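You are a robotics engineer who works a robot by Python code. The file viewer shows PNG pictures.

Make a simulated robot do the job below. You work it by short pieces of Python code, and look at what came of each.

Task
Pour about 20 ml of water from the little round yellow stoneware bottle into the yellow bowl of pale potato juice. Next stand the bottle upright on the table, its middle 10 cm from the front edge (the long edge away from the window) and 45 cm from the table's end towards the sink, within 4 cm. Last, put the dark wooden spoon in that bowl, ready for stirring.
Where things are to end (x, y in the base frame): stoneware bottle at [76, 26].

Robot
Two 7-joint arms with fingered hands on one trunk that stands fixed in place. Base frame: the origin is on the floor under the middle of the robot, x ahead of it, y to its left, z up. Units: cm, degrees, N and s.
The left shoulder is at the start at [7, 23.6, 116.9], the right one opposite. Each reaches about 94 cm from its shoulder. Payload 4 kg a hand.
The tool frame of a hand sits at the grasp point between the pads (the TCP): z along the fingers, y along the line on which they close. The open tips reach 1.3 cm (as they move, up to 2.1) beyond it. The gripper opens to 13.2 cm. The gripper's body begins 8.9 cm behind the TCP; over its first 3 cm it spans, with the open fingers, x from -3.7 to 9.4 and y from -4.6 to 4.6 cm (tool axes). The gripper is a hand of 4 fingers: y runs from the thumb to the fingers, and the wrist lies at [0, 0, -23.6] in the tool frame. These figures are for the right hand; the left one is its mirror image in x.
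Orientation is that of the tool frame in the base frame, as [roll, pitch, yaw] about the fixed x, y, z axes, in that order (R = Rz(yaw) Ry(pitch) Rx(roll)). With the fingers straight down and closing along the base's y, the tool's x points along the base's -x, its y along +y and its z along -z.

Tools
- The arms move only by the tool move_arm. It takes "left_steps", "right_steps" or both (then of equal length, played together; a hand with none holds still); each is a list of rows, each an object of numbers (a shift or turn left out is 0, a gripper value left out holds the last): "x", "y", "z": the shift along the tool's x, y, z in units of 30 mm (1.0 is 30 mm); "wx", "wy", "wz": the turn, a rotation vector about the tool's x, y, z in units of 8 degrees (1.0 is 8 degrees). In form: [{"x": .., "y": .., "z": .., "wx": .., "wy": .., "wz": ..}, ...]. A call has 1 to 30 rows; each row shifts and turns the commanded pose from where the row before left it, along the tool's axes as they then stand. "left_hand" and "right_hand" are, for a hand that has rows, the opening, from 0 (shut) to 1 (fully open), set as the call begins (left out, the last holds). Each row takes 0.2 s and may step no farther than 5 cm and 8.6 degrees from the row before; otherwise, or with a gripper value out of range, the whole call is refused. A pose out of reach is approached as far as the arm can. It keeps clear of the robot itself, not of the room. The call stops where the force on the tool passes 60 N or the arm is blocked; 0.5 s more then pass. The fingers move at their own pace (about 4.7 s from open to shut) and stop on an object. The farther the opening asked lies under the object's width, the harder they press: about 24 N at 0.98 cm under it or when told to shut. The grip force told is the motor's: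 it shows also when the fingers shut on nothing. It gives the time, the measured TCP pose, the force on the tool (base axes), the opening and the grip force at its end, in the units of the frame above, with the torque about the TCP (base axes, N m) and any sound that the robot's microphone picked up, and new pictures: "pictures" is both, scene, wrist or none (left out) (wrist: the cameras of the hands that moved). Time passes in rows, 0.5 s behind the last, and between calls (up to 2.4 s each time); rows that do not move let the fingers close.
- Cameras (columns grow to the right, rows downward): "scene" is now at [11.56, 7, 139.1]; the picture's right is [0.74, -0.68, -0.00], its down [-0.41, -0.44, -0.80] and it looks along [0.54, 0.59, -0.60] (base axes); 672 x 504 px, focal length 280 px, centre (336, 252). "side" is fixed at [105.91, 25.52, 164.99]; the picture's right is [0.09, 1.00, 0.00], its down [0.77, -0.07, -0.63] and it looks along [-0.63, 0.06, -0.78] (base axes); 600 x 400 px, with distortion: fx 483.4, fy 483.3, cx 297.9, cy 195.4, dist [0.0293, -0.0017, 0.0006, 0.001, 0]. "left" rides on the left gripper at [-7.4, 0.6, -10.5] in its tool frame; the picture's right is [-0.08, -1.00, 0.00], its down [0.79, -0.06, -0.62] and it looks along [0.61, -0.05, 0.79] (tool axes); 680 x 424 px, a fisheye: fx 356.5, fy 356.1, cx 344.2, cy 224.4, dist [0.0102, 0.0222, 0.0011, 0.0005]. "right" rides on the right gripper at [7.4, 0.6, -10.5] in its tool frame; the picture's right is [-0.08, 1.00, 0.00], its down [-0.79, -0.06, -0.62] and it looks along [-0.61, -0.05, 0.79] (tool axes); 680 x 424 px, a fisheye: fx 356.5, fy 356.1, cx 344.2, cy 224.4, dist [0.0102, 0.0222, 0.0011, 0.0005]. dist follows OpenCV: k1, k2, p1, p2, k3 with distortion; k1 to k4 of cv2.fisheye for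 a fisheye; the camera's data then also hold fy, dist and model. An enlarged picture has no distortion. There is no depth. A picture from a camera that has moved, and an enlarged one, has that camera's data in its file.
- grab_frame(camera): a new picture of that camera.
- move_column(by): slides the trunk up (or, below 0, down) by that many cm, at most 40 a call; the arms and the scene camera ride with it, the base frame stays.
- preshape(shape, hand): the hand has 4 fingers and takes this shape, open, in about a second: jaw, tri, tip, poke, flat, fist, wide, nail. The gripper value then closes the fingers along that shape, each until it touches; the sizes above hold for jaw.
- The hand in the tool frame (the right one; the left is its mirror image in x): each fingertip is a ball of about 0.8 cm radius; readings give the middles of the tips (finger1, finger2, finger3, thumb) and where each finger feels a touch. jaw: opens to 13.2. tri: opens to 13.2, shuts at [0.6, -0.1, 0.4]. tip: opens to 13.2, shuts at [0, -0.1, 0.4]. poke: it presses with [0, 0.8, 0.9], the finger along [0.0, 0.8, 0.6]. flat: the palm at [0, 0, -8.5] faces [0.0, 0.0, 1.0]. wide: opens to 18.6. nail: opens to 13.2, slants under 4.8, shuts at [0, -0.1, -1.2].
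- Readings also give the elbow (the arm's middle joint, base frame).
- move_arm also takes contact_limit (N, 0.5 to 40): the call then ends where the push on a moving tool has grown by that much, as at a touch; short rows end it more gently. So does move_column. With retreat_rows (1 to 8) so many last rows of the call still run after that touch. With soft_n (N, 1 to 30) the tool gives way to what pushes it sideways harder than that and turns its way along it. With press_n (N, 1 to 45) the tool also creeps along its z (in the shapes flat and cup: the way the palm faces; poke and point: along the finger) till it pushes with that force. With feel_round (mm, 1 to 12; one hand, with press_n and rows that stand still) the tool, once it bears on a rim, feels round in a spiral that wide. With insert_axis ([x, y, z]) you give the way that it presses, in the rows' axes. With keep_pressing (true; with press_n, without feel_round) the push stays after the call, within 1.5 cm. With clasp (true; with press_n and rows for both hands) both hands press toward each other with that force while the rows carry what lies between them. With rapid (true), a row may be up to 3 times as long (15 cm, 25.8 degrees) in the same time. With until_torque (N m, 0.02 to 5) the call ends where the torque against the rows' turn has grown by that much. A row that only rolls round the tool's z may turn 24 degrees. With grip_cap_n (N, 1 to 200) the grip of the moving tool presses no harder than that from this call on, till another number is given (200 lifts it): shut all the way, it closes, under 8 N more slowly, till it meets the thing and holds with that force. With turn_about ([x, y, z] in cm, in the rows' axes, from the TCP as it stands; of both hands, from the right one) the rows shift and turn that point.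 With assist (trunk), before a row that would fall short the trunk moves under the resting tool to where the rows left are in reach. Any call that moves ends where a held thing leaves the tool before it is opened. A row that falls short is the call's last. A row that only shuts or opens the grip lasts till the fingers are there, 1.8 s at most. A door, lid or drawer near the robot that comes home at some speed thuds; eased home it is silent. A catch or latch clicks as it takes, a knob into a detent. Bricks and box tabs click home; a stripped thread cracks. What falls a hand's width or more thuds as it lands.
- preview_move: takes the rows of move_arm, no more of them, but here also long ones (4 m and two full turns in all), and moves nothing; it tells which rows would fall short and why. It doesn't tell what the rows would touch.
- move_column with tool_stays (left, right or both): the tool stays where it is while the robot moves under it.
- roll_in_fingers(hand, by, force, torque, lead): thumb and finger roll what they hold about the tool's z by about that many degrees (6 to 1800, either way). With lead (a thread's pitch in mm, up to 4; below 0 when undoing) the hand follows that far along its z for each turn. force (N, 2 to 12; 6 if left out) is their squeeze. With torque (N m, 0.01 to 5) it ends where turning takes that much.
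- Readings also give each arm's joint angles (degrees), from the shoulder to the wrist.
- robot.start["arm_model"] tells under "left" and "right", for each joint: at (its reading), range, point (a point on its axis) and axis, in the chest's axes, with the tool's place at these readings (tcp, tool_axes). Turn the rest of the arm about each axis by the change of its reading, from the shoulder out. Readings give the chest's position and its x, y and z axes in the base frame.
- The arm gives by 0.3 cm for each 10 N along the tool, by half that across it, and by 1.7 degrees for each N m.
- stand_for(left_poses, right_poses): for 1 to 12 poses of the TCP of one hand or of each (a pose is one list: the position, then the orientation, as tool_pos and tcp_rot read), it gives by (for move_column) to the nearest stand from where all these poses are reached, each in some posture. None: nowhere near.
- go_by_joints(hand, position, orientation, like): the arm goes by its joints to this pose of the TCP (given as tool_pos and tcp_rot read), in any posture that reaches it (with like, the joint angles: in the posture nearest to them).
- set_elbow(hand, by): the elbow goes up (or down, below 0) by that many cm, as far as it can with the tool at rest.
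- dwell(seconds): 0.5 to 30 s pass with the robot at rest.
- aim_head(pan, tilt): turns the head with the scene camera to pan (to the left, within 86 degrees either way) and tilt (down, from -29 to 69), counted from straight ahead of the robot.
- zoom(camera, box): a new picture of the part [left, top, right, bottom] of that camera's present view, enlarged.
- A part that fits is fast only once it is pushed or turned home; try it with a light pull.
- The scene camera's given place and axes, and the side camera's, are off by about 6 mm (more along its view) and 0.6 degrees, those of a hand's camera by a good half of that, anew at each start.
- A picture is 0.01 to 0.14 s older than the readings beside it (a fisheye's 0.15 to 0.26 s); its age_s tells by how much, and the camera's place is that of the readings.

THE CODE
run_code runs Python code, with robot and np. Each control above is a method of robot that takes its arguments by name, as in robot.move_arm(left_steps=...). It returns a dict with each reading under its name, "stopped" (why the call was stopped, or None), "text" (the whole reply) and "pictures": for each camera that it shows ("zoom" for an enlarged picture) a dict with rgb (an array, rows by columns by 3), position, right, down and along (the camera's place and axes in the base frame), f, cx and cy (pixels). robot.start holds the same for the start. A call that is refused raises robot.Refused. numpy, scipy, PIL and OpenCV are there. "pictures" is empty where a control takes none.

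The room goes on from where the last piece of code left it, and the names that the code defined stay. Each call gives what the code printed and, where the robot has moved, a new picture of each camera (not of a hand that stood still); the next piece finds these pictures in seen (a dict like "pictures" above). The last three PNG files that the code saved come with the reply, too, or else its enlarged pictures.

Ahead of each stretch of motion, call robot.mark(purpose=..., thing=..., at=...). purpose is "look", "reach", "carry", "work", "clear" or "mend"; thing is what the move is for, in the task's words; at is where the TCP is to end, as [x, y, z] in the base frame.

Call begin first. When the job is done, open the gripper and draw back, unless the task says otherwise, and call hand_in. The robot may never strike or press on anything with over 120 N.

Request:
begin()

```text
The code runs in /workdir/runs/start0.
time: 0.0
left_tool_pos: [37.5, 47.02, 106.73]
left_tcp_rot: [-179.9, -0.1, 180.0]
left_ft_force: [0.2, 0.2, -0.1]
left_wrist_torque: [0.03, -0.01, -0.03]
left_grip_width: 13.18
left_finger_force: 0.1
left_shape: jaw
left_fingertips: [[-2.37, 7.42, 0.56], [-0.03, 7.33, 0.49], [2.28, 7.42, 0.44], [0.05, -7.71, 0.42]]
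left_joint angles: [5.1, 146.7, -12.7, 118.3, -52.5, 45.8, -144.9]
left_elbow: [7.73, 43.03, 145.49]
right_tool_pos: [48.45, 1.61, 116.18]
right_tcp_rot: [179.9, 0.0, -179.9]
right_ft_force: [0.0, 0.6, -0.3]
right_wrist_torque: [0.03, 0.02, 0.0]
right_grip_width: 13.2
right_finger_force: 0.1
right_shape: jaw
right_fingertips: [[2.35, 7.4, 0.47], [-0.03, 7.4, 0.48], [-2.38, 7.39, 0.54], [0.03, -7.51, 0.45]]
right_joint angles: [142.3, 1.6, -111.1, 80.3, -83.7, 54.4, 71.5]
right_elbow: [29.01, -21.63, 143.79]
trunk travel left (down, up): [-64.8, 29.2]
chest position: [0.22, 0.19, 116.83]
chest axes: [[1.0, 0.0004, -0.0026], [-0.0004, 1.0, -0.0016], [0.0026, 0.0016, 1.0]]
head pan, tilt: [47.5, 36.7]
at 0 s; pictures: scene, right, left, side
```

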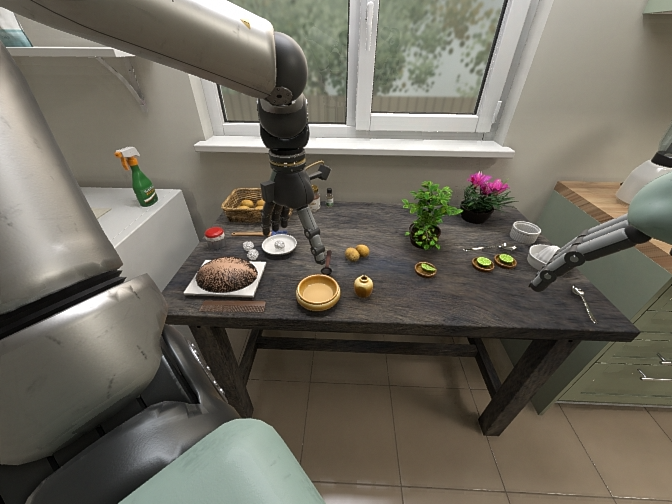

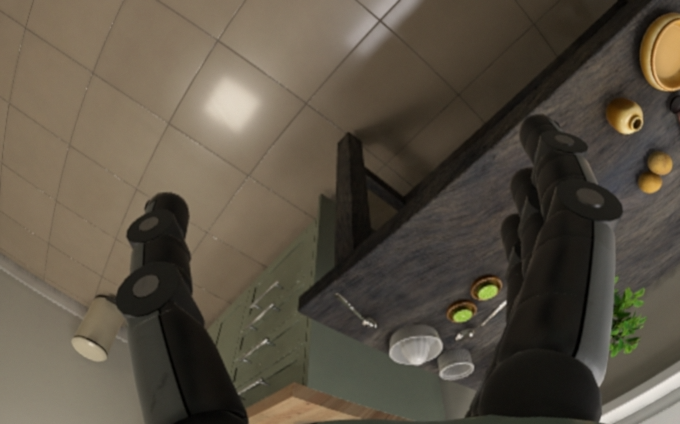

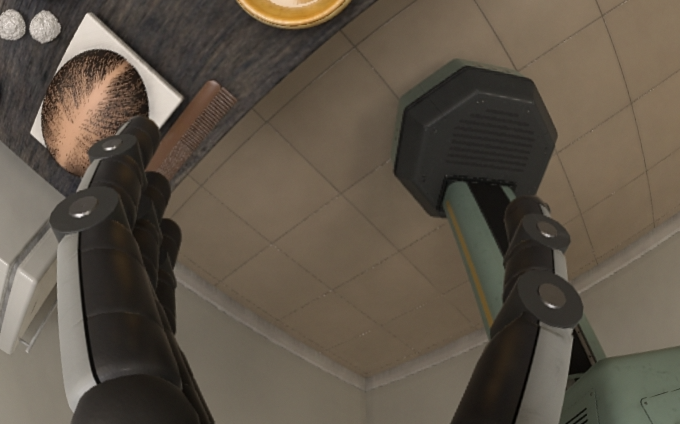

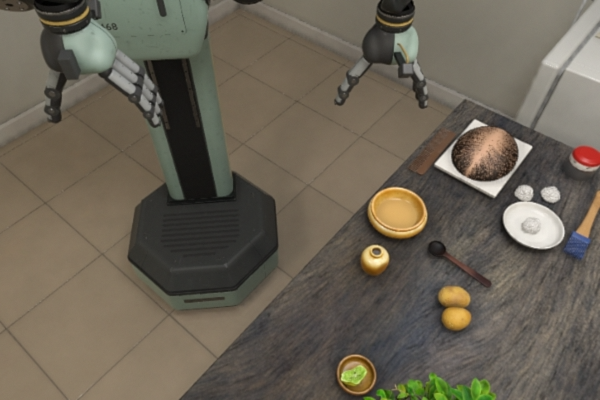

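```python
import json
print(robot.start.keys())
print(robot.start['arm_model'])
for k,v in robot.start['pictures'].items():
    print(k,{a:b for a,b in v.items() if a!='rgb'})
z1=robot.zoom(camera='side',box=[340,170,520,300])
z2=robot.zoom(camera='scene',box=[280,230,400,320])
for z in (z1,z2):
    print({a:b for a,b in z['pictures']['zoom'].items() if a!='rgb'}, z['pictures']['zoom']['rgb'].shape)
```

```text
dict_keys(['stopped', 'text', 'time', 'left_tool_pos', 'left_tcp_rot', 'left_ft_force', 'left_wrist_torque', 'left_grip_width', 'left_finger_force', 'left_shape', 'left_fingertips', 'left_joint angles', 'left_elbow', 'right_tool_pos', 'right_tcp_rot', 'right_ft_force', 'right_wrist_torque', 'right_grip_width', 'right_finger_force', 'right_shape', 'right_fingertips', 'right_joint angles', 'right_elbow', 'trunk travel left (down, up)', 'chest position', 'chest axes', 'head pan, tilt', 'pictures', 'arm_model'])
{'left': {'at': [5.13, 146.74, -12.68, 118.3, -52.45, 45.8, -144.87], 'range': [[-66.0, 170.0], [-23.0, 147.0], [-147.0, 147.0], [2.0, 144.0], [-84.0, 84.0], [-115.0, 115.0], [-172.0, 172.0]], 'point': [[6.7, 16.03, 0.07], [6.7, 23.36, 0.08], [5.9, 29.06, 8.77], [7.11, 42.94, 28.94], [33.62, 41.99, 19.39], [36.88, 46.6, 13.95], [36.9, 46.61, 8.45]], 'axis': [[0.0, -1.0, -0.0016], [0.9958, -0.0001, 0.092], [0.0769, -0.5471, -0.8335], [-0.1693, 0.8167, -0.5517], [-0.3981, -0.5688, -0.7197], [-0.818, 0.5752, -0.0021], [-0.0041, -0.0022, 1.0]], 'slides': [False, False, False, False, False, False, False], 'tcp': [36.97, 46.65, -9.69], 'tool_axes': [[-1.0, -0.0004, -0.0041], [-0.0004, 1.0, 0.0022], [0.0041, 0.0022, -1.0]]}, 'right': {'at': [142.33, 1.64, -111.15, 80.27, -83.67, 54.35, 71.46], 'range': [[-66.0, 170.0], [-23.0, 147.0], [-147.0, 147.0], [2.0, 144.0],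 [-84.0, 84.0], [-115.0, 115.0], [-172.0, 172.0]], 'point': [[6.7, -16.42, 0.02], [6.7, -23.74, 0.01], [13.04, -24.06, 8.27], [28.8, -21.86, 26.92], [41.75, 3.17, 27.79], [47.82, 1.16, 23.24], [47.84, 1.17, 17.74]], 'axis': [[0.0, -1.0, -0.0016], [0.7931, 0.001, -0.6091], [0.6088, -0.0299, 0.7927], [-0.7334, 0.3596, 0.5769], [0.549, -0.187, 0.8146], [0.3175, 0.9482, 0.0037], [0.0044, 0.0024, -1.0]], 'slides': [False, False, False, False, False, False, False], 'tcp': [47.92, 1.21, -0.39], 'tool_axes': [[-1.0, -0.0004, -0.0044], [-0.0004, 1.0, 0.0024], [0.0044, 0.0024, -1.0]]}}
scene {'position': array([ 11.56,   7.  , 139.1 ]), 'right': array([ 0.7375, -0.6754, -0.0008]), 'down': array([-0.4054, -0.4418, -0.8003]), 'along': array([ 0.5401,  0.5905, -0.5996]), 'f': 279.8, 'cx': 336.0, 'cy': 252.0, 'age_s': 0.099}
right {'position': array([ 41.04,   2.33, 126.67]), 'right': array([7.79e-02, 9.97e-01, 1.00e-04]), 'down': array([ 0.7853, -0.0614,  0.6161]), 'along': array([ 0.6142, -0.0479, -0.7877]), 'f': 356.5, 'cx': 344.2, 'cy': 224.4, 'fy': 356.1, 'dist': array([0.0102, 0.0222, 0.0011, 0.0005]), 'model': 'fisheye', 'age_s': 0.229}
left {'position': array([ 45.05,  47.62, 117.09]), 'right': array([ 0.0779, -0.9969,  0.0018]), 'down': array([-0.7841, -0.0602,  0.6178]), 'along': array([-0.6158, -0.0495, -0.7863]), 'f': 356.5, 'cx': 344.2, 'cy': 224.4, 'fy': 356.1, 'dist': array([0.0102, 0.0222, 0.0011, 0.0005]), 'model': 'fisheye', 'age_s': 0.178}
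side {'position': array([105.91,  25.52, 164.99]), 'right': array([0.0948, 0.9955, 0.    ]), 'down': array([ 0.7734, -0.0737, -0.6296]), 'along': array([-0.6268,  0.0597, -0.7769]), 'f': 483.4, 'cx': 297.9, 'cy': 195.4, 'fy': 483.3, 'dist': array([ 0.0293, -0.0017,  0.0006,  0.001 ,  0.    ]), 'model': 'radial', 'age_s': 0.114}
{'position': array([105.91,  25.52, 164.99]), 'right': array([0.0948, 0.9955, 0.    ]), 'down': array([ 0.7734, -0.0737, -0.6296]), 'along': array([-0.6268,  0.0597, -0.7769]), 'f': 1473.5, 'cx': -100.1, 'cy': 77.5, 'age_s': 0.114} (396, 600, 3)
{'position': array([ 11.56,   7.  , 139.1 ]), 'right': array([ 0.7375, -0.6754, -0.0008]), 'down': array([-0.4054, -0.4418, -0.8003]), 'along': array([ 0.5401,  0.5905, -0.5996]), 'f': 1566.9, 'cx': 313.6, 'cy': 123.2, 'age_s': 0.099} (504, 672, 3)
at 0 s; pictures: 002_zoom.png, 003_zoom.png
```

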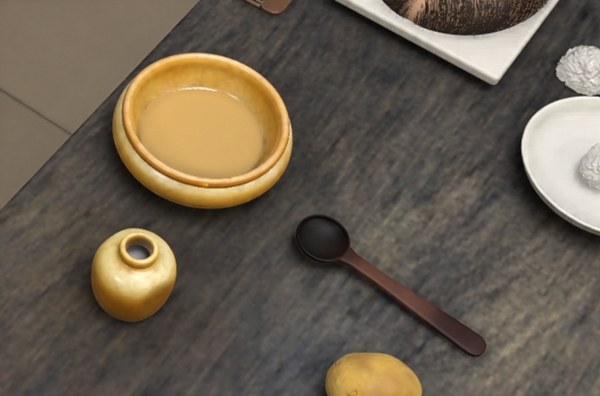

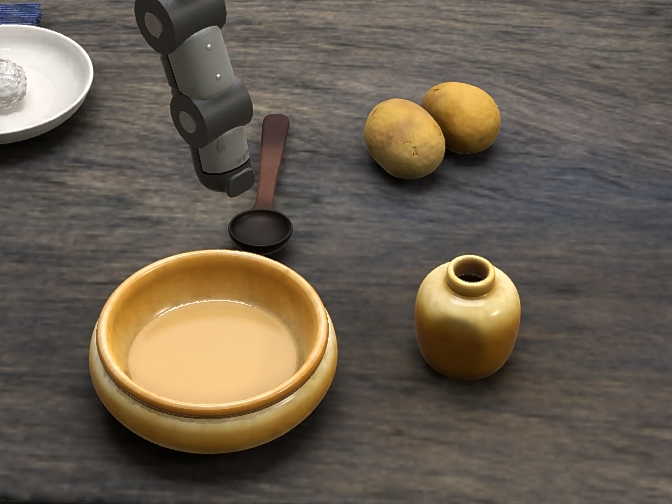

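```python
import cv2
from PIL import Image, ImageDraw
from scipy.spatial.transform import Rotation as Rot, Slerp
def ray(c,u,v):
    f=c['f']; fy=c.get('fy',f)
    K=np.array([[f,0,c['cx']],[0,fy,c['cy']],[0,0,1.]])
    p=np.array([[[u,v]]],float)
    if c.get('model')=='fisheye': q=cv2.fisheye.undistortPoints(p,K,np.array(c['dist'],float))[0,0]
    elif 'dist' in c and c['dist'] is not None: q=cv2.undistortPoints(p,K,np.array(c['dist'],float))[0,0]
    else: q=[(u-c['cx'])/f,(v-c['cy'])/fy]
    d=np.array(c['right'])*q[0]+np.array(c['down'])*q[1]+np.array(c['along'])
    return np.array(c['position'],float), d/np.linalg.norm(d)
def proj(c,P):
    P=np.atleast_2d(np.array(P,float))-np.array(c['position'])
    M=np.array([c['right'],c['down'],c['along']]).T
    Q=np.linalg.solve(M,P.T).T
    f=c['f']; fy=c.get('fy',f)
    K=np.array([[f,0,c['cx']],[0,fy,c['cy']],[0,0,1.]])
    if c.get('model')=='fisheye':
        r=np.hypot(Q[:,0],Q[:,1]); th=np.arctan2(r,Q[:,2]); k=c['dist']
        td=th*(1+k[0]*th**2+k[1]*th**4+k[2]*th**6+k[3]*th**8)
        return np.c_[f*td*Q[:,0]/r+c['cx'],fy*td*Q[:,1]/r+c['cy']]
    d=np.array(c['dist'],float) if c.get('dist') is not None else np.zeros(5)
    return cv2.projectPoints(Q.reshape(-1,1,3).copy(),np.zeros(3),np.zeros(3),K,d)[0].reshape(-1,2)
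def onz(c,u,v,z):
    o,d=ray(c,u,v); return o+d*(z-o[2])/d[2]
def tri(*obs):
    A=np.zeros((3,3));b=np.zeros(3);rs=[]
    for c,u,v in obs:
        o,d=ray(c,u,v);M=np.eye(3)-np.outer(d,d);A+=M;b+=M@o;rs.append((o,M))
    p=np.linalg.solve(A,b)
    return p,[round(float(np.linalg.norm(M@(p-o))),2) for o,M in rs]
np.set_printoptions(precision=2,suppress=True)
S0=robot.start['pictures']
Z1=z1['pictures']['zoom'];Z2=z2['pictures']['zoom']
print('mouth',tri((Z1,139,248),(Z2,471,270)))
print('bowl rim c',tri((Z1,205,120),(Z2,213,331)))
print('spoon end',tri((Z1,482,350),(Z2,276,115)))
print('spoon bowl',tri((Z1,322,238),(Z2,260,228)))
def zoom(cam,box): return robot.zoom(camera=cam,box=box)['pictures']['zoom']
Zb_side=zoom('side',[340,232,412,280])
Zb_scene=zoom('scene',[342,269,386,302])
Zb_right=zoom('right',[580,20,680,150])
```

```text
mouth (array([57.23, 45.27, 85.64]), [0.12, 0.12])
bowl rim c (array([46.1 , 52.41, 83.58]), [0.12, 0.12])
spoon end (array([63.5 , 67.28, 80.14]), [0.03, 0.03])
spoon bowl (array([54.84, 58.87, 81.16]), [0.05, 0.05])
at 0 s; pictures: 004_zoom.png, 005_zoom.png, 006_zoom.png
```

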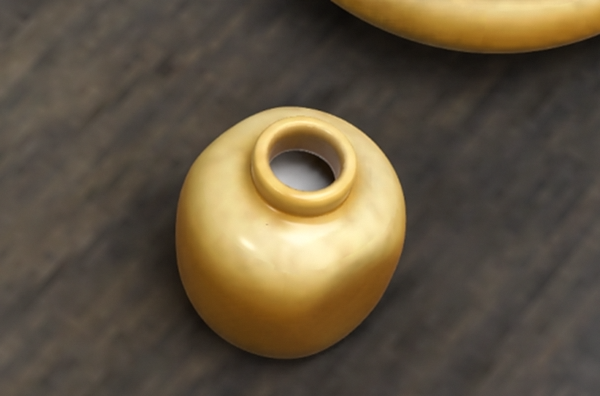

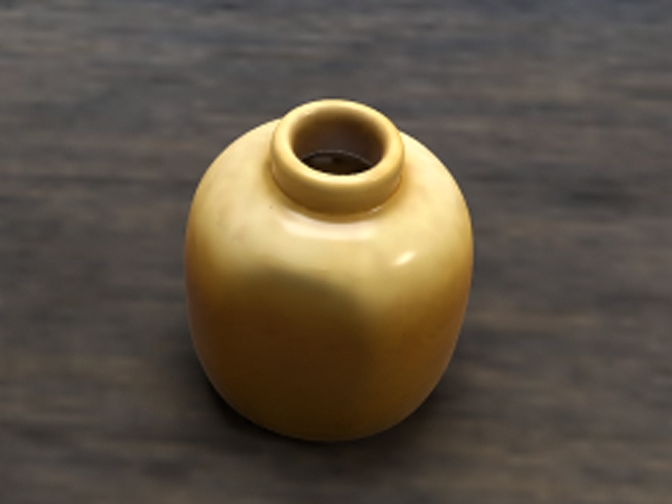

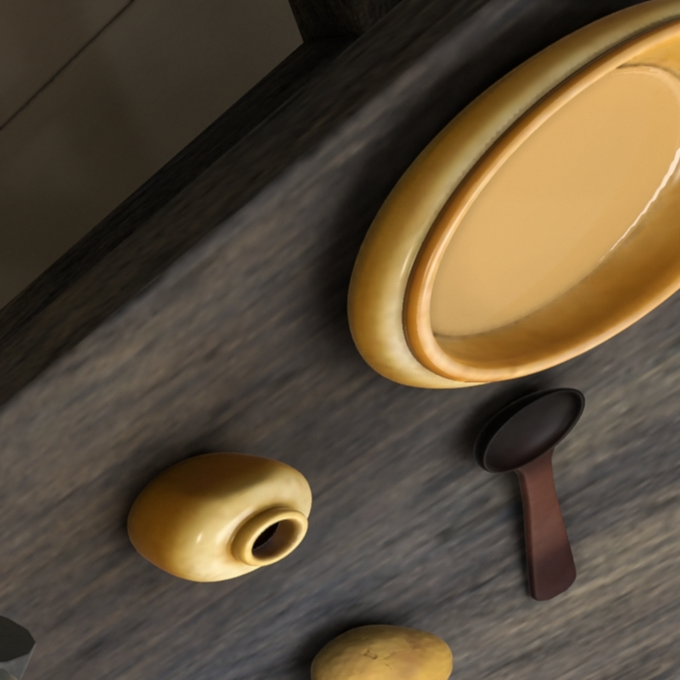

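```python
Zw_side=zoom('side',[350,180,446,244])
Zw_scene=zoom('scene',[285,267,353,318])
Zs_side=zoom('side',[415,232,505,292])
for Z in (Zb_side,Zb_scene,Zb_right,Zw_side,Zw_scene,Zs_side): print({a:b for a,b in Z.items() if a!='rgb'},Z['rgb'].shape)
```

```text
{'position': array([105.91,  25.52, 164.99]), 'right': array([0.09, 1.  , 0.  ]), 'down': array([ 0.77, -0.07, -0.63]), 'along': array([-0.63,  0.06, -0.78]), 'f': 3985.9, 'cx': -342.2, 'cy': -300.8, 'age_s': 0.114} (396, 600, 3)
{'position': array([ 11.56,   7.  , 139.1 ]), 'right': array([ 0.74, -0.68, -0.  ]), 'down': array([-0.41, -0.44, -0.8 ]), 'along': array([ 0.54,  0.59, -0.6 ]), 'f': 4273.3, 'cx': -91.6, 'cy': -259.6, 'age_s': 0.099} (504, 672, 3)
{'position': array([ 41.04,   2.33, 126.67]), 'right': array([0.08, 1.  , 0.  ]), 'down': array([ 0.79, -0.06,  0.62]), 'along': array([ 0.61, -0.05, -0.79]), 'f': 921.9, 'cx': -720.9, 'cy': 880.7, 'age_s': 0.229} (680, 680, 3)
{'position': array([105.91,  25.52, 164.99]), 'right': array([0.09, 1.  , 0.  ]), 'down': array([ 0.77, -0.07, -0.63]), 'along': array([-0.63,  0.06, -0.78]), 'f': 2990.7, 'cx': -317.7, 'cy': 95.2, 'age_s': 0.114} (396, 600, 3)
{'position': array([ 11.56,   7.  , 139.1 ]), 'right': array([ 0.74, -0.68, -0.  ]), 'down': array([-0.41, -0.44, -0.8 ]), 'along': array([ 0.54,  0.59, -0.6 ]), 'f': 2765.1, 'cx': 504.0, 'cy': -148.2, 'age_s': 0.099} (504, 672, 3)
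{'position': array([105.91,  25.52, 164.99]), 'right': array([0.09, 1.  , 0.  ]), 'down': array([ 0.77, -0.07, -0.63]), 'along': array([-0.63,  0.06, -0.78]), 'f': 3192.0, 'cx': -764.5, 'cy': -239.9, 'age_s': 0.114} (396, 600, 3)
at 0 s; pictures: 007_zoom.png, 008_zoom.png, 009_zoom.png
```

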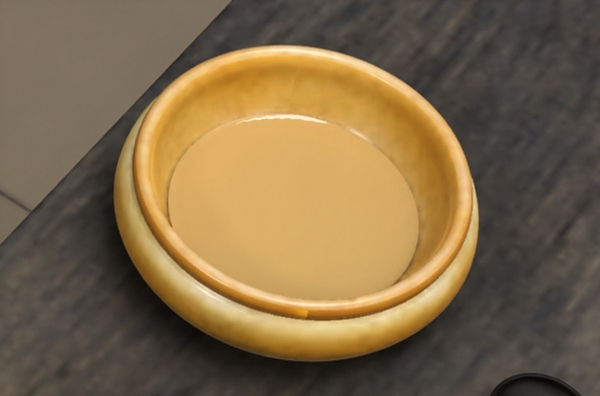

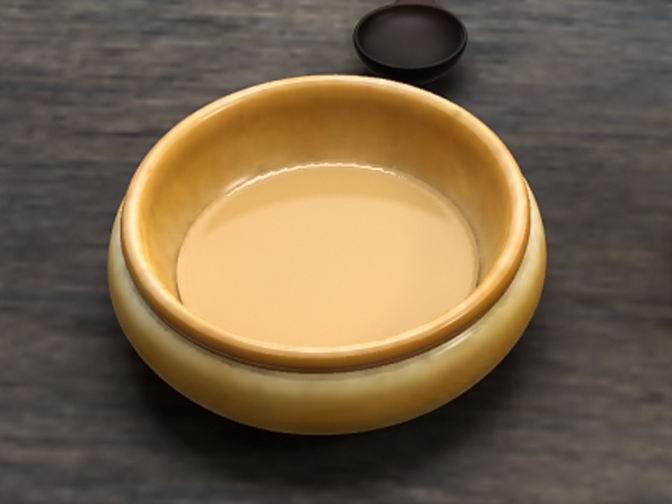

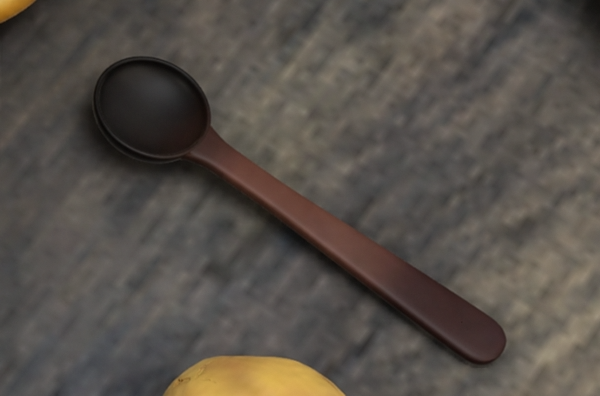

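```python
from scipy.optimize import least_squares
def fitcirc(obs,x0):
    def res(p):
        r=[]
        for c,pts in obs:
            for u,v in pts:
                q=onz(c,u,v,p[2]); r.append(np.hypot(q[0]-p[0],q[1]-p[1])-p[3])
        return r
    s=least_squares(res,x0); return s.x,np.abs(s.fun).max()
print('rim outer',fitcirc([(Zw_side,[(280,45),(133,170),(473,200),(200,66),(400,85),(440,120),(160,98)]),(Zw_scene,[(335,75),(121,222),(531,215),(200,108),(460,108),(150,155)])],[46,52,83,6]))
print('rim inner near',fitcirc([(Zw_side,[(320,301),(149,172),(458,200),(200,262),(410,277)]),(Zw_scene,[(320,347),(137,220),(516,212),(200,316),(450,311)])],[46,52,83,6]))
print('liquid',fitcirc([(Zw_side,[(285,115),(168,205),(419,220),(200,140),(380,149),(405,270)]),(Zw_scene,[(335,163),(177,275),(480,262),(230,190),(440,192),(181,298)])],[46,52,83,6]))
print('mouth outer',fitcirc([(Zb_side,[(300,116),(253,157),(356,165)]),(Zb_scene,[(338,99),(273,143),(404,143)])],[57,45,85,1]))
print('mouth inner',fitcirc([(Zb_side,[(304,192),(268,157),(341,163)]),(Zb_scene,[(338,175),(291,143),(385,143)])],[57,45,85,1]))
print('mouth 3', tri((Zb_side,304,159),(Zb_scene,338,142),(Zb_right,276,538)))
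Zt1=zoom('side',[400,90,550,200]);Zt2=zoom('scene',[160,240,280,330]);Zt3=zoom('left',[0,0,280,210])
```

```text
rim outer (array([46.11, 52.39, 83.87,  5.76]), np.float64(0.19469803682572895))
rim inner near (array([46.09, 52.34, 84.01,  5.3 ]), np.float64(0.20779079616492968))
liquid (array([46.06, 52.41, 81.76,  4.33]), np.float64(0.23131007104914225))
mouth outer (array([57.22, 45.28, 85.61,  1.21]), np.float64(0.1164190157014775))
mouth inner (array([57.23, 45.27, 85.58,  0.87]), np.float64(0.11038871554369245))
mouth 3 (array([57.33, 45.18, 85.57]), [0.27, 0.05, 0.28])
at 0 s; pictures: 010_zoom.png, 011_zoom.png, 012_zoom.png
```

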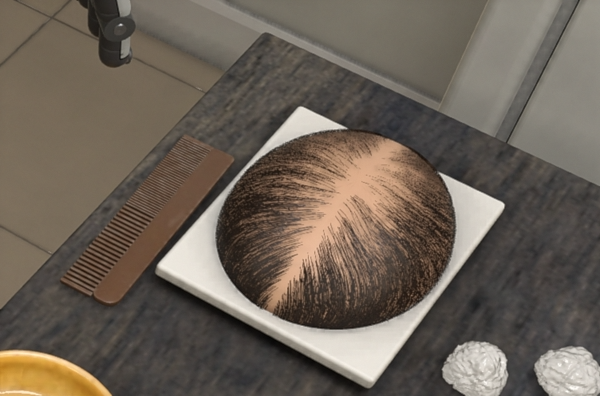

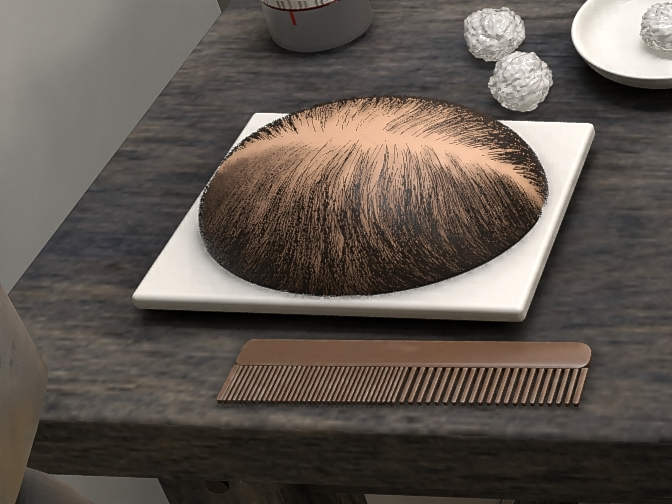

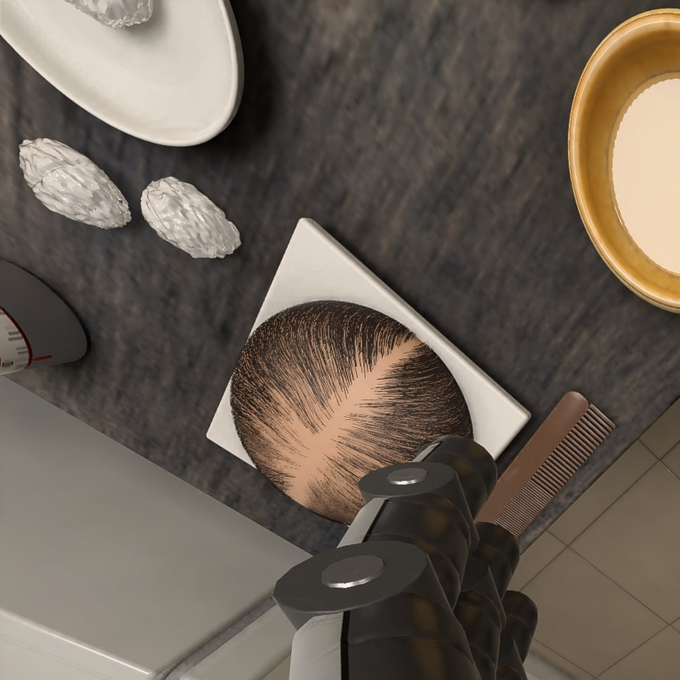

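```python
print('comb corner',tri((Zt1,61,280),(Zt2,580,403),(Zt3,616,425)), tri((Zt1,61,280),(Zt2,580,403)))
print('comb corner2',tri((Zt1,185,136),(Zt2,218,400)))
print('board c1',tri((Zt1,157,266),(Zt2,524,312),(Zt3,529,416)),tri((Zt1,157,266),(Zt2,524,312)))
print('board c2',tri((Zt1,370,382),(Zt2,593,124),(Zt3,303,219)),tri((Zt1,370,382),(Zt2,593,124)))
print('board c3',tri((Zt1,504,204),(Zt2,255,114),(Zt3,207,434)),tri((Zt1,504,204),(Zt2,255,114)))
print('corner',tri((S0['scene'],640,332),(S0['right'],300,303)))
for z in (79,79.5):
    a=onz(Zt1,266,33,z); b=onz(S0['side'],180,400,z); c=onz(S0['scene'],640,332,z); d=onz(S0['scene'],515,207,z)
    e=(c-a)/np.linalg.norm(c-a); n=np.array([-e[1],e[0],0])
    print(a,b,c,d,e, 'goal', c-45*e+10*n)
print('spoon end',tri((Zs_side,499,355),(Z2,276,114),(Zb_right,560,595)))
print('spoon neck',tri((Zs_side,198,141),(Z2,263,209),(Zb_right,535,459)))
print('spoon bowl c',tri((Zs_side,152,107),(Z2,260,228),(Zb_right,533,430)))
for nm,ps in dict(pot1=((454,297),(352,254)),pot2=((456,318),(362,250)),dish=((356,373),(426,269))).items():
    print(nm,tri((S0['side'],*ps[0]),(S0['scene'],*ps[1])))
for nm,p in dict(dish2=(483,263),dish3=(505,261),plant=(426,245),wb=(545,262),sp=(585,303)).items(): print(nm,onz(S0['scene'],*p,80))
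Zg=zoom('scene',[340,170,660,410])
```

```text
comb corner (array([31.9 , 58.46, 79.99]), [0.37, 0.22, 0.5]) (array([31.63, 58.54, 80.07]), [0.14, 0.14])
comb corner2 (array([18.69, 70.74, 79.88]), [0.02, 0.02])
board c1 (array([32.49, 64.49, 81.33]), [0.38, 0.22, 0.53]) (array([32.21, 64.53, 81.43]), [0.13, 0.13])
board c2 (array([43.12, 75.05, 81.48]), [0.2, 0.36, 0.51]) (array([42.81, 75.14, 81.45]), [0.06, 0.06])
board c3 (array([28.96, 89.6 , 81.18]), [0.35, 0.38, 0.67]) (array([28.63, 89.54, 81.36]), [0.08, 0.08])
corner (array([90.14, -9.89, 85.91]), [0.4, 0.4])
[ 7.29 80.51 79.  ] [79.1   7.96 79.  ] [100.37 -12.54  79.  ] [148.88  36.26  79.  ] [ 0.71 -0.71  0.  ] goal [75.62 26.35 79.  ]
[ 7.87 80.19 79.5 ] [79.26  8.06 79.5 ] [ 99.63 -12.38  79.5 ] [147.74  36.01  79.5 ] [ 0.7  -0.71  0.  ] goal [75.05 26.62 79.5 ]
spoon end (array([63.73, 67.31, 80.01]), [0.11, 0.19, 0.28])
spoon neck (array([56.27, 59.99, 80.96]), [0.25, 0.16, 0.39])
spoon bowl c (array([54.97, 58.85, 81.03]), [0.27, 0.09, 0.35])
pot1 (array([66.21, 58.76, 82.  ]), [0.0, 0.0])
pot2 (array([70.31, 57.93, 82.02]), [0.07, 0.07])
dish (array([78.39, 37.93, 81.53]), [0.16, 0.16])
dish2 [96.88 27.43 80.  ]
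dish3 [103.4  22.9  80. ]
plant [91.82 46.17 80.  ]
wb [112.74  13.6   80.  ]
sp [100.47  -0.21  80.  ]
at 0 s; pictures: 013_zoom.png
```

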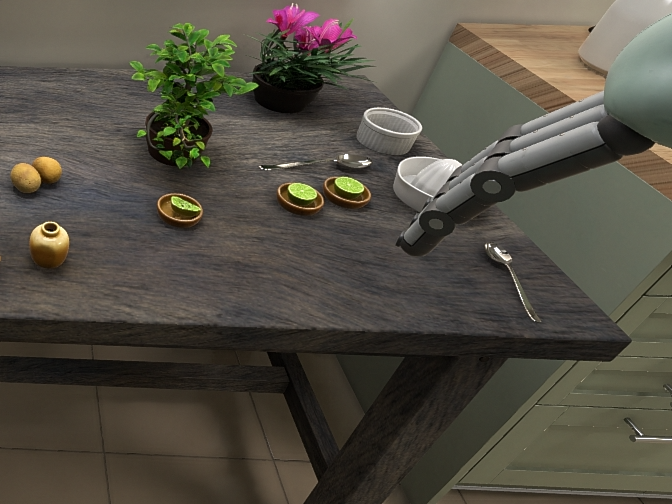

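```python
def crop(Z,box,s,g=0.55):
    a=Z['rgb'][box[1]:box[3],box[0]:box[2]].astype(float)/255
    a=(a**g*255).astype(np.uint8)
    return cv2.resize(a,(s,s),interpolation=cv2.INTER_CUBIC)
Zb_right2=zoom('right',[600,92,650,142])
im=np.hstack([crop(Zb_side,[240,100,370,230],450),crop(Zb_scene,[263,75,413,225],450)])
Image.fromarray(im).save('mouth.png')
Image.fromarray(Zb_right2['rgb']).save('r2.png')
print({a:b for a,b in Zb_right2.items() if a!='rgb'})
```

```text
{'position': array([ 41.04,   2.33, 126.67]), 'right': array([0.08, 1.  , 0.  ]), 'down': array([ 0.79, -0.06,  0.62]), 'along': array([ 0.61, -0.05, -0.79]), 'f': 2199.4, 'cx': -1928.1, 'cy': 1215.9, 'age_s': 0.229}
at 0 s; pictures: mouth.png, r2.png
```

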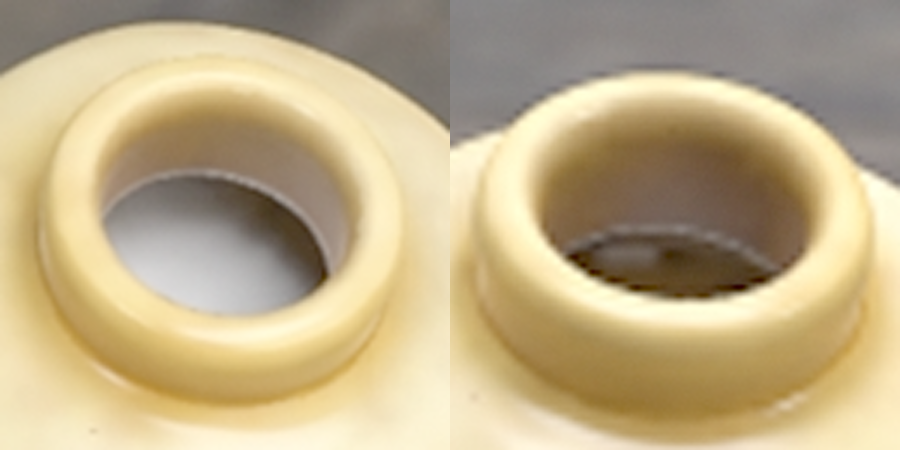

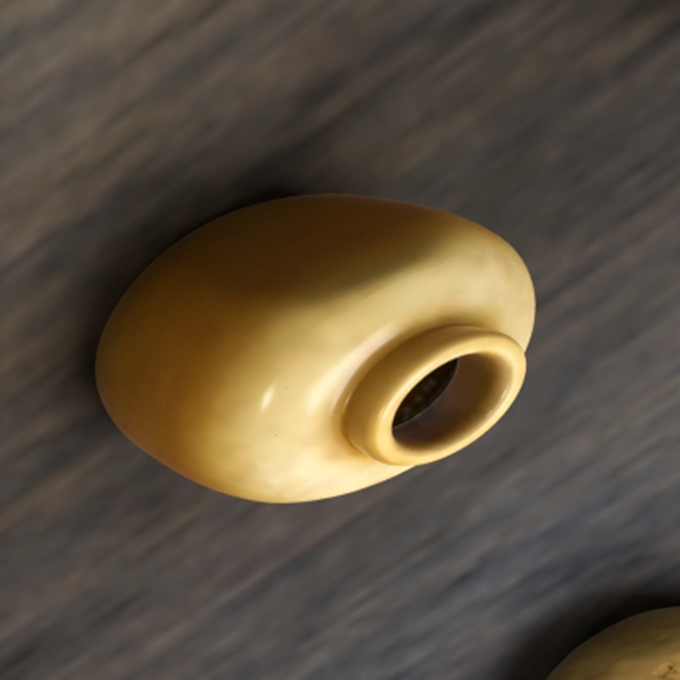

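```python
from scipy import ndimage as ndi
def ymask(Z,seed):
    a=cv2.GaussianBlur(Z['rgb'],(0,0),1.5).astype(float)
    m=((a[...,0]-a[...,2])>np.maximum(14,0.28*a[...,0]))|(a[...,0]>190)
    m=ndi.binary_opening(m,iterations=2)
    m=ndi.binary_fill_holes(m); l,_=ndi.label(m); return l==l[seed[1],seed[0]]
def carve(Z,m,top_px,ztop,zs):
    c=onz(Z,*top_px,ztop); t=np.linspace(0,2*np.pi,90); out=[]
    for z in zs:
        best=0
        for r in np.arange(0.1,8,0.02):
            p=proj(Z,np.c_[c[0]+r*np.cos(t),c[1]+r*np.sin(t),np.full_like(t,z)]).round().astype(int)
            if (p<0).any() or (p[:,0]>=m.shape[1]).any() or (p[:,1]>=m.shape[0]).any() or not m[p[:,1],p[:,0]].all(): break
            best=r
        out.append(best)
    return np.array(out)
zs=np.arange(78.6,85.9,0.3)
r1=carve(Zb_side,ymask(Zb_side,(290,280)),(304,159),85.6,zs)
r2=carve(Zb_scene,ymask(Zb_scene,(330,260)),(338,142),85.6,zs)
r3=carve(Zb_right2,ymask(Zb_right2,(300,400)),(452,400),85.6,zs)
print(np.c_[zs,r1,r2,r3])
AM=robot.start['arm_model']['left']
q0=np.array(AM['at']);QR=np.array(AM['range']);PT=np.array(AM['point']);AX=np.array(AM['axis']);AX=AX/np.linalg.norm(AX,axis=1)[:,None]
CH=np.array(robot.start['chest position']);CA=np.array(robot.start['chest axes']).T
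def fk(q,dz=0):
    R=np.eye(3);t=np.zeros(3);pts=[];axs=[]
    for i in range(7):
        pts.append(R@PT[i]+t);axs.append(R@AX[i])
        Ri=cv2.Rodrigues(AX[i]*np.radians(q[i]-q0[i]))[0]
        t=R@(PT[i]-Ri@PT[i])+t;R=R@Ri
    p=R@np.array(AM['tcp'])+t;Rt=R@np.array(AM['tool_axes']).T
    o=CH+[0,0,dz]
    return CA@p+o,CA@Rt,np.array(pts)@CA.T+o,np.array(axs)@CA.T
print(fk(q0)[:3])
```

```text
[[78.6   1.3   0.84  0.84]
 [78.9   1.48  1.14  1.14]
 [79.2   1.66  1.42  1.42]
 [79.5   1.84  1.72  1.7 ]
 [79.8   2.02  2.02  1.94]
 [80.1   2.18  2.26  2.16]
 [80.4   2.3   2.4   2.3 ]
 [80.7   2.4   2.5   2.4 ]
 [81.    2.48  2.56  2.5 ]
 [81.3   2.58  2.6   2.54]
 [81.6   2.64  2.64  2.56]
 [81.9   2.66  2.68  2.6 ]
 [82.2   2.7   2.7   2.62]
 [82.5   2.72  2.72  2.62]
 [82.8   2.74  2.72  2.64]
 [83.1   2.7   2.7   2.64]
 [83.4   2.64  2.66  2.6 ]
 [83.7   2.54  2.6   2.54]
 [84.    2.42  2.44  2.4 ]
 [84.3   2.28  2.2   2.2 ]
 [84.6   2.14  1.94  1.9 ]
 [84.9   1.94  1.66  1.66]
 [85.2   1.74  1.44  1.4 ]
 [85.5   1.56  1.26  1.2 ]
 [85.8   1.36  0.94  0.92]]
(array([ 37.15,  46.84, 106.97]), array([[-1., -0.,  0.],
       [-0.,  1.,  0.],
       [-0.,  0., -1.]]), array([[  6.91,  16.22, 116.86],
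       [  6.91,  23.55, 116.86],
       [  6.13,  29.27, 125.54],
       [  7.39,  43.18, 145.68],
       [ 33.87,  42.22, 136.07],
       [ 37.12,  46.83, 130.61],
       [ 37.12,  46.83, 125.11]]))
at 0 s; pictures: none, as the robot has not moved
```

```python
def RH(psi,al):
    p,a=np.radians([psi,al]);h=np.array([np.cos(p),np.sin(p),0]);u=np.array([0,0,1.])
    z=np.sin(a)*h-np.cos(a)*u;x=-np.cos(a)*h-np.sin(a)*u
    return np.c_[x,np.cross(z,x),z]
def meas(r): return np.array(r['left_tool_pos'],float),Rot.from_euler('xyz',r['left_tcp_rot'],degrees=True).as_matrix()
def rows_from(cur,poses):
    p,R=cur;rows=[]
    for p2,R2 in poses:
        d=R.T@(np.array(p2)-p)/3;w=np.degrees(Rot.from_matrix(R.T@R2).as_rotvec())/8
        rows.append(dict(zip(['x','y','z','wx','wy','wz'],[float(v) for v in (*d,*w)])));p,R=np.array(p2,float),R2
    return rows
cmd=meas(robot.start)
B=np.array([57.25,45.25,82.7]);W=np.array([46.1,52.4,84.0])
def ikstep(q,p,R,dz=0):
    q=q.copy();mid=QR.mean(1);half=(QR[:,1]-QR[:,0])/2
    for it in range(40):
        pp,RR,pts,axs=fk(q,dz)
        e=np.r_[(p-pp)/30,Rot.from_matrix(R@RR.T).as_rotvec()]
        J=np.vstack([np.cross(axs,pp-pts).T/30,axs.T])
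        Ji=J.T@np.linalg.inv(J@J.T+1e-4*np.eye(6))
        g=-((q-mid)/half)**5*0.03*(it<25)
        q=np.clip(q+np.degrees(Ji@e+(np.eye(7)-Ji@J)@g),QR[:,0],QR[:,1])
    return q,np.linalg.norm(e)
def interp(a,b,n):
    s=Slerp([0,1],Rot.from_matrix([a[1],b[1]]))
    return [(a[0]+(b[0]-a[0])*t,s(t).as_matrix()) for t in np.arange(1,n+1)/n]
for pp in (62,100,135):
    Rg=RH(62,45);h=np.array([np.cos(np.radians(pp)),np.sin(np.radians(pp)),0])
    P=W-3*h+[0,0,4.5]
    seq=[(B-10*Rg[:,2],Rg),(B,Rg),(B+[0,0,6],Rg),(P,RH(pp,5)),(P,RH(pp,-20)),(P,RH(pp,-40)),(P,RH(pp,-60)),(P,RH(pp,20)),(np.array([76,26,87.]),RH(40,45)),(np.array([76,26,82.7]),RH(40,45))]
    print(pp,robot.preview_move(left_steps=rows_from(cmd,seq))['text'])
    q=q0.copy();a=cmd
    for b in seq:
        for p,R in interp(a,b,5): q,e=ikstep(q,p,R)
        a=b;print('  ',q.round(0),round(e,3),fk(q)[2][3].round(0))
```

```text
62 left hand would fall short: row 1, 7, 9, 10 (row 1: joint 2, 5 at its end (1 is at the shoulder); short by 1.0 cm and 3.0 degrees; another posture of the arm reaches the last pose; with assist the robot looks for a place from which the rows are in reach)
left fingertips at the last pose, as now bent (base frame): [[72.7, 32.9, 84.2], [71.5, 31.8, 82.6], [70.2, 30.8, 80.9], [81.1, 20.3, 82.6]]
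   [-61. 147.  42. 115. -84. -20. -38.] 0.063 [ 35.  41. 129.]
   [-66. 147.  32. 103. -70. -26. -49.] 0.038 [ 35.  41. 127.]
   [-58. 147.  31. 107. -73. -21. -51.] 0.0 [ 34.  41. 131.]
   [-27. 121.   9. 109. -61.  14. -84.] 0.0 [ 18.  53. 132.]
   [-39. 128.   5.  87. -53.  50. -96.] 0.0 [ 23.  51. 131.]
   [-55. 134.  -2.  69. -35.  82. -94.] 0.0 [ 29.  48. 128.]
   [-66. 129.   8.  50.  -5. 108. -70.] 0.266 [ 29.  50. 123.]
   [-27. 136.  -2. 121. -47.  -1. -69.] 0.0 [ 21.  48. 138.]
   [-66. 147.  53.  78. -68. -25. -77.] 0.723 [ 36.  40. 128.]
   [-66. 147.  50.  78. -64. -26. -75.] 0.829 [ 36.  40. 127.]
100 left hand would fall short: row 1, 9, 10 (row 1: joint 2, 5 at its end (1 is at the shoulder); short by 1.0 cm and 3.0 degrees; another posture of the arm reaches the last pose; with assist the robot looks for a place from which the rows are in reach)
left fingertips at the last pose, as now bent (base frame): [[72.7, 32.9, 84.2], [71.5, 31.8, 82.6], [70.2, 30.8, 80.9], [81.1, 20.3, 82.6]]
   [-61. 147.  42. 115. -84. -20. -38.] 0.063 [ 35.  41. 129.]
   [-66. 147.  32. 103. -70. -26. -49.] 0.038 [ 35.  41. 127.]
   [-58. 147.  31. 107. -73. -21. -51.] 0.0 [ 34.  41. 131.]
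   [-36. 125.  15. 103. -62.  18. -47.] 0.0 [ 21.  52. 132.]
   [-29. 116.   4.  93. -51.  39. -58.] 0.0 [ 17.  55. 129.]
   [-33. 111.   2.  82. -40.  59. -61.] 0.0 [ 16.  56. 126.]
   [-51. 106.  11.  71. -16.  79. -50.] 0.0 [ 17.  57. 121.]
   [-40. 140.  12. 107. -60.  13. -34.] 0.0 [ 27.  45. 135.]
   [-66. 147.  53.  78. -68. -25. -77.] 0.723 [ 36.  40. 128.]
   [-66. 147.  50.  78. -64. -26. -75.] 0.829 [ 36.  40. 127.]
135 left hand would fall short: row 1, 9, 10 (row 1: joint 2, 5 at its end (1 is at the shoulder); short by 1.0 cm and 3.0 degrees; another posture of the arm reaches the last pose; with assist the robot looks for a place from which the rows are in reach)
left fingertips at the last pose, as now bent (base frame): [[72.7, 32.9, 84.2], [71.5, 31.8, 82.6], [70.2, 30.8, 80.9], [81.1, 20.3, 82.6]]
   [-61. 147.  42. 115. -84. -20. -38.] 0.063 [ 35.  41. 129.]
   [-66. 147.  32. 103. -70. -26. -49.] 0.038 [ 35.  41. 127.]
   [-58. 147.  31. 107. -73. -21. -51.] 0.0 [ 34.  41. 131.]
   [-41. 128.  18.  95. -63.  23. -15.] 0.0 [ 24.  51. 131.]
   [-15. 108.  -1. 100. -52.  23. -24.] 0.0 [ 13.  57. 126.]
   [ 19. 104. -42. 101. -30.  32. -27.] 0.0 [  7.  58. 124.]
   [ 29. 103. -67.  96.   4.  43. -20.] 0.0 [  6.  58. 122.]
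   [-50. 143.  17.  89. -67.  29. -12.] 0.0 [ 30.  44. 133.]
   [-66. 147.  53.  78. -68. -25. -77.] 0.723 [ 36.  40. 128.]
   [-66. 147.  50.  78. -64. -26. -75.] 0.829 [ 36.  40. 127.]
at 0 s; pictures: scene, side
```

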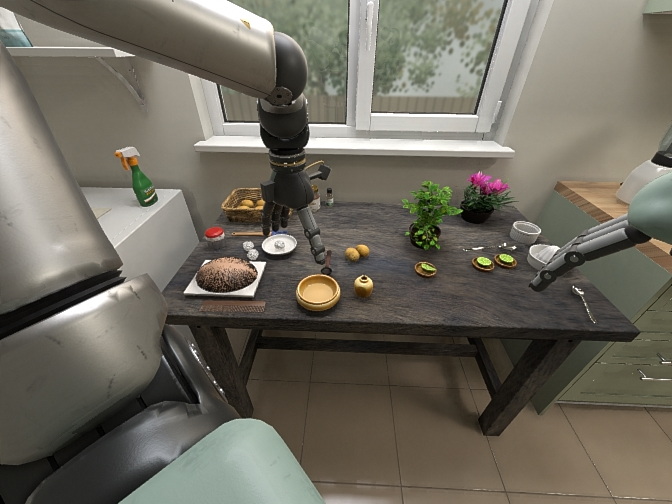

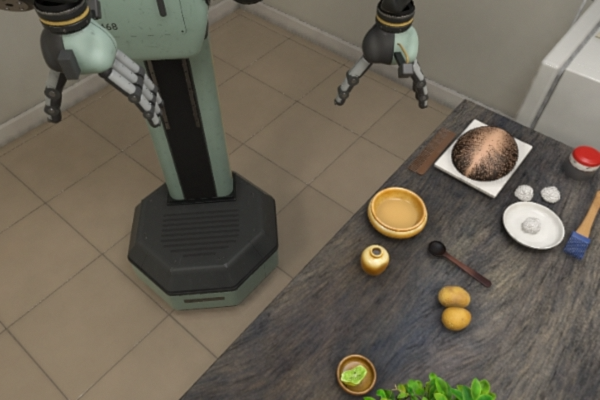

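```python
rng=np.random.default_rng(0)
def margin(q): return np.minimum(q-QR[:,0],QR[:,1]-q).min()
def allik(p,R,dz=0,n=40):
    out=[]
    for i in range(n):
        q=rng.uniform(QR[:,0],QR[:,1])
        for k in range(2): q,e=ikstep(q,p,R,dz)
        if e<1e-3 and not any(np.abs(q-o).max()<20 for o in out): out.append(q)
    return sorted(out,key=lambda q:-margin(q))
def hd(a): return np.array([np.cos(np.radians(a)),np.sin(np.radians(a)),0])
keys={'pre':(B-10*RH(62,45)[:,2],RH(62,45)),'grasp':(B,RH(62,45)),
'pour100':(W-3*hd(100)+[0,0,4.5],RH(100,-45)),'pour135':(W-3*hd(135)+[0,0,4.5],RH(135,-45)),
'place10':(np.array([76,26,82.7]),RH(10,45)),'place40':(np.array([76,26,82.7]),RH(40,45)),'spoon':(np.array([61,65,81.]),RH(45,0))}
for k,(p,R) in keys.items():
    print(k)
    for q in allik(p,R)[:5]: print('  ',q.round(0),round(margin(q)),fk(q)[2][3].round(0))
```

```text
pre
   [ 121.   28. -143.  115.  -82.  -18.  -37.] 2 [ 35.  38. 131.]
grasp
   [  20.   45.  -30.  108.   16. -102.  161.] 11 [18. 47. 94.]
   [  42.   52.  -67.  103.   69. -108.  131.] 7 [ 24.  49. 100.]
   [  16.   30.   -5.  106.  -43. -104. -165.] 7 [18. 41. 89.]
   [ 106.   40. -134.  101.  -80.  -33.  -54.] 4 [ 34.  44. 122.]
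   [ 31. -19.  21. 101.  81. -34.  34.] 3 [26. 13. 90.]
pour100
   [-34. 113.  -5.  81. -23.  66. -52.] 32 [ 17.  56. 126.]
   [-38. 122. -21.  81.  21.  66. -23.] 25 [ 20.  54. 129.]
   [-50. 105.  27.  75. -59.  60. -76.] 16 [ 17.  57. 121.]
   [-52. 129. -29.  73.  64.  58.   5.] 14 [ 25.  51. 127.]
   [ 112.   77. -128.   70.  -73.   55.  -85.] 11 [ 17.  57. 119.]
pour135
   [ 61. 100. -76.  99. -38.  32. -34.] 45 [  5.  58. 119.]
   [ 35. 102. -57. 100. -29.  34. -29.] 44 [  6.  58. 122.]
   [ 84.  99. -95.  98. -45.  30. -37.] 39 [  4.  58. 117.]
   [ -8. 116. -39. 101.   8.  36. -11.] 31 [ 11.  56. 130.]
   [ 115.  100. -119.   97.  -54.   27.  -41.] 28 [  4.  58. 114.]
place10
   [  85.   39. -101.   84.  -44.  -37. -137.] 35 [ 36.  43. 114.]
   [ 33.  21. -19.  86. -24. -69. 143.] 29 [27. 35. 91.]
   [ 28.   6.  -9.  87.  12. -70.  96.] 29 [26. 27. 88.]
   [  99.   33. -126.   85.  -38.  -29. -122.] 21 [ 37.  40. 120.]
   [  62.   39.  -66.   83.  -48.  -50. -158.] 14 [ 33.  43. 105.]
place40
   [ 45.  15. -46.  72.  41. -84. 124.] 31 [33. 30. 94.]
   [  55.   21.  -46.   69.  -52.  -82. -150.] 22 [35. 34. 99.]
   [ 44.   7. -40.  66.  62. -78.  99.] 22 [33. 26. 94.]
   [ 45.  19. -45.  76.  13. -86. 150.] 22 [32. 33. 95.]
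   [  94.   15. -119.   65.  -67.  -30.  -88.] 17 [ 41.  30. 117.]
spoon
   [ 64.  31.  13.  24.  33. -92.  68.] 22 [ 35.  42. 107.]
   [ 62.  37.  19.  24. -34. -92. 127.] 22 [ 32.  45. 107.]
at 0 s; pictures: none, as the robot has not moved
```

```python
from scipy.optimize import minimize
def bestq(p,R,qs,dz=0):
    def con(x):
        pp,RR,_,_=fk(x[:7]*50,dz); return np.r_[(p-pp)/30,Rot.from_matrix(R@RR.T).as_rotvec()]
    s=minimize(lambda x:-x[7],np.r_[np.array(qs)/50,0],method='SLSQP',constraints=[dict(type='eq',fun=con),dict(type='ineq',fun=lambda x:np.r_[x[:7]-QR[:,0]/50-x[7],QR[:,1]/50-x[:7]-x[7]])],options=dict(maxiter=60))
    return (s.x[:7]*50).round(0),round(s.x[7]*50),np.abs(con(s.x)).max()<1e-3
qB=[100,45,-120,100,-65,-20,-70]
for dz in (0,12):
  for al in (30,40):
    for ps in (45,58):
        Rg=RH(ps,al)
        print(dz,al,ps,'pre',bestq(B-9*Rg[:,2],Rg,qB,dz),'grasp',bestq(B,Rg,qB,dz))
    for pp in (80,100,120):
        print('    pour',pp,[bestq(W-3*hd(pp)+[0,0,4.5],RH(pp,al-th),[100,80,-110,90,-55,40,-60],dz) for th in (50,100)])
    print('    place',[bestq(np.array([76,26,82.7]),RH(ps,al),qB,dz) for ps in (15,35)])
  print('  spoon',[bestq(np.array([61,65,81.]),RH(45,a),[90,50,-100,50,-60,-20,-90],dz) for a in (0,15,25)])
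```

```text
0 30 45 pre (array([ 127.,   54., -136.,  116.,  -73.,  -17.,  -79.]), 11, np.True_) grasp (array([ 110.,   57., -129.,  104.,  -66.,  -25.,  -91.]), 18, np.True_)
0 30 58 pre (array([ 126.,   45., -138.,  111.,  -75.,  -11.,  -63.]), 9, np.True_) grasp (array([ 111.,   49., -133.,  100.,  -70.,  -20.,  -73.]), 14, np.True_)
    pour 80 [(array([ 129.,   70., -141.,   84.,  -78.,   34.,  -91.]), 6, np.True_), (array([  90.,   65., -140.,   48.,    7.,  108.,  -41.]), 7, np.True_)]
    pour 100 [(array([ 131.,   77., -138.,   88.,  -75.,   28.,  -69.]), 9, np.True_), (array([  96.,   71., -134.,   55.,  -52.,   92.,  -84.]), 13, np.True_)]
    pour 120 [(array([ 133.,   82., -136.,   93.,  -73.,   20.,  -48.]), 11, np.True_), (array([ 66.,  93., -99.,  80.,  -6.,  67., -34.]), 48, np.True_)]
    place [(array([  97.,   27., -117.,   70.,  -54.,  -12., -122.]), 30, np.True_), (array([  98.,   17., -124.,   60.,  -61.,   -8.,  -98.]), 23, np.True_)]
0 40 45 pre (array([ 124.,   49., -139.,  123.,  -76.,  -30.,  -65.]), 8, np.True_) grasp (array([ 107.,   56., -130.,  109.,  -67.,  -39.,  -84.]), 17, np.True_)
0 40 58 pre (array([ 123.,   37., -141.,  116.,  -78.,  -20.,  -49.]), 6, np.True_) grasp (array([ 109.,   44., -136.,  103.,  -73.,  -30.,  -63.]), 11, np.True_)
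    pour 80 [(array([ 133.,   71., -141.,   93.,  -78.,   22.,  -83.]), 6, np.True_), (array([ 109.,   56., -165.,   54.,  -35.,  100.,  -84.]), -18, np.True_)]
    pour 100 [(array([ 133.,   73., -140.,   94.,  -77.,   19.,  -63.]), 7, np.True_), (array([ 102.,   71., -132.,   58.,  -69.,   79.,  -94.]), 15, np.True_)]
    pour 120 [(array([ 133.,   75., -138.,   95.,  -75.,   16.,  -42.]), 9, np.True_), (array([ 50.,  94., -74.,  84., -31.,  58., -47.]), 53, np.True_)]
    place [(array([  93.,   32., -113.,   79.,  -50.,  -28., -122.]), 34, np.True_), (array([  97.,   17., -124.,   68.,  -61.,  -22.,  -93.]), 23, np.True_)]
  spoon [(array([  86.,   35., -165.,   12.,  -40.,   70., -119.]), -18, np.True_), (array([  98.,   55., -123.,   50.,  -60.,   10., -135.]), 24, np.True_), (array([  98.,   64., -118.,   66.,  -55.,   -7., -131.]), 29, np.True_)]
12 30 45 pre (array([ 104.,   56., -128.,  109.,  -65.,  -31.,  -83.]), 19, np.True_) grasp (array([  85.,   56., -117.,   94.,  -54.,  -34.,  -99.]), 30, np.True_)
12 30 58 pre (array([ 105.,   46., -133.,  104.,  -70.,  -24.,  -65.]), 14, np.True_) grasp (array([  89.,   48., -124.,   89.,  -61.,  -30.,  -79.]), 23, np.True_)
    pour 80 [(array([ 102.,   70., -128.,   79.,  -65.,   29.,  -91.]), 19, np.True_), (array([  56.,   47., -119.,   10.,   -0.,  118.,  -56.]), -7377389402640, np.False_)]
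    pour 100 [(array([ 100.,   76., -123.,   84.,  -60.,   24.,  -70.]), 24, np.True_), (array([  57.,   66., -106.,   44.,   -0.,   92.,  -45.]), 23, np.True_)]
    pour 120 [(array([  97.,   80., -119.,   89.,  -56.,   17.,  -49.]), 28, np.True_), (array([ 42.,  76., -98.,  60.,  37.,  68., -11.]), 47, np.True_)]
    place [(array([  80.,   25., -109.,   57.,  -46.,  -19., -133.]), 38, np.True_), (array([  82.,   13., -117.,   46.,  -54.,  -15., -108.]), 30, np.True_)]
12 40 45 pre (array([ 100.,   50., -132.,  114.,  -69.,  -45.,  -70.]), 15, np.True_) grasp (array([  81.,   56., -116.,   97.,  -53.,  -49.,  -97.]), 31, np.True_)
12 40 58 pre (array([ 103.,   37., -137.,  106.,  -74.,  -33.,  -49.]), 10, np.True_) grasp (array([  88.,   43., -127.,   91.,  -64.,  -40.,  -70.]), 20, np.True_)
    pour 80 [(array([ 105.,   72., -128.,   88.,  -65.,   15.,  -84.]), 19, np.True_), (array([  70.,   58., -132.,   36.,   21.,  100.,  -36.]), 15, np.True_)]
    pour 100 [(array([ 104.,   74., -126.,   89.,  -63.,   13.,  -64.]), 21, np.True_), (array([  72.,   64., -116.,   44.,  -53.,   82.,  -90.]), 31, np.True_)]
    pour 120 [(array([ 103.,   75., -124.,   91.,  -61.,   10.,  -44.]), 23, np.True_), (array([ 25.,  81., -58.,  71., -27.,  58., -56.]), 57, np.True_)]
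    place [(array([  77.,   29., -109.,   67.,  -36.,  -32., -134.]), 38, np.True_), (array([  79.,   16., -115.,   53.,  -52.,  -31., -105.]), 32, np.True_)]
  spoon [(array([  73.,   36., -171.,   10.,    2.,   67.,  -81.]), -6351921203600113, np.False_), (array([  77.,   47., -115.,   34.,  -50.,   12., -137.]), 32, np.True_), (array([  76.,   58., -109.,   55.,  -43.,   -7., -134.]), 38, np.True_)]
at 0 s; pictures: none, as the robot has not moved
```

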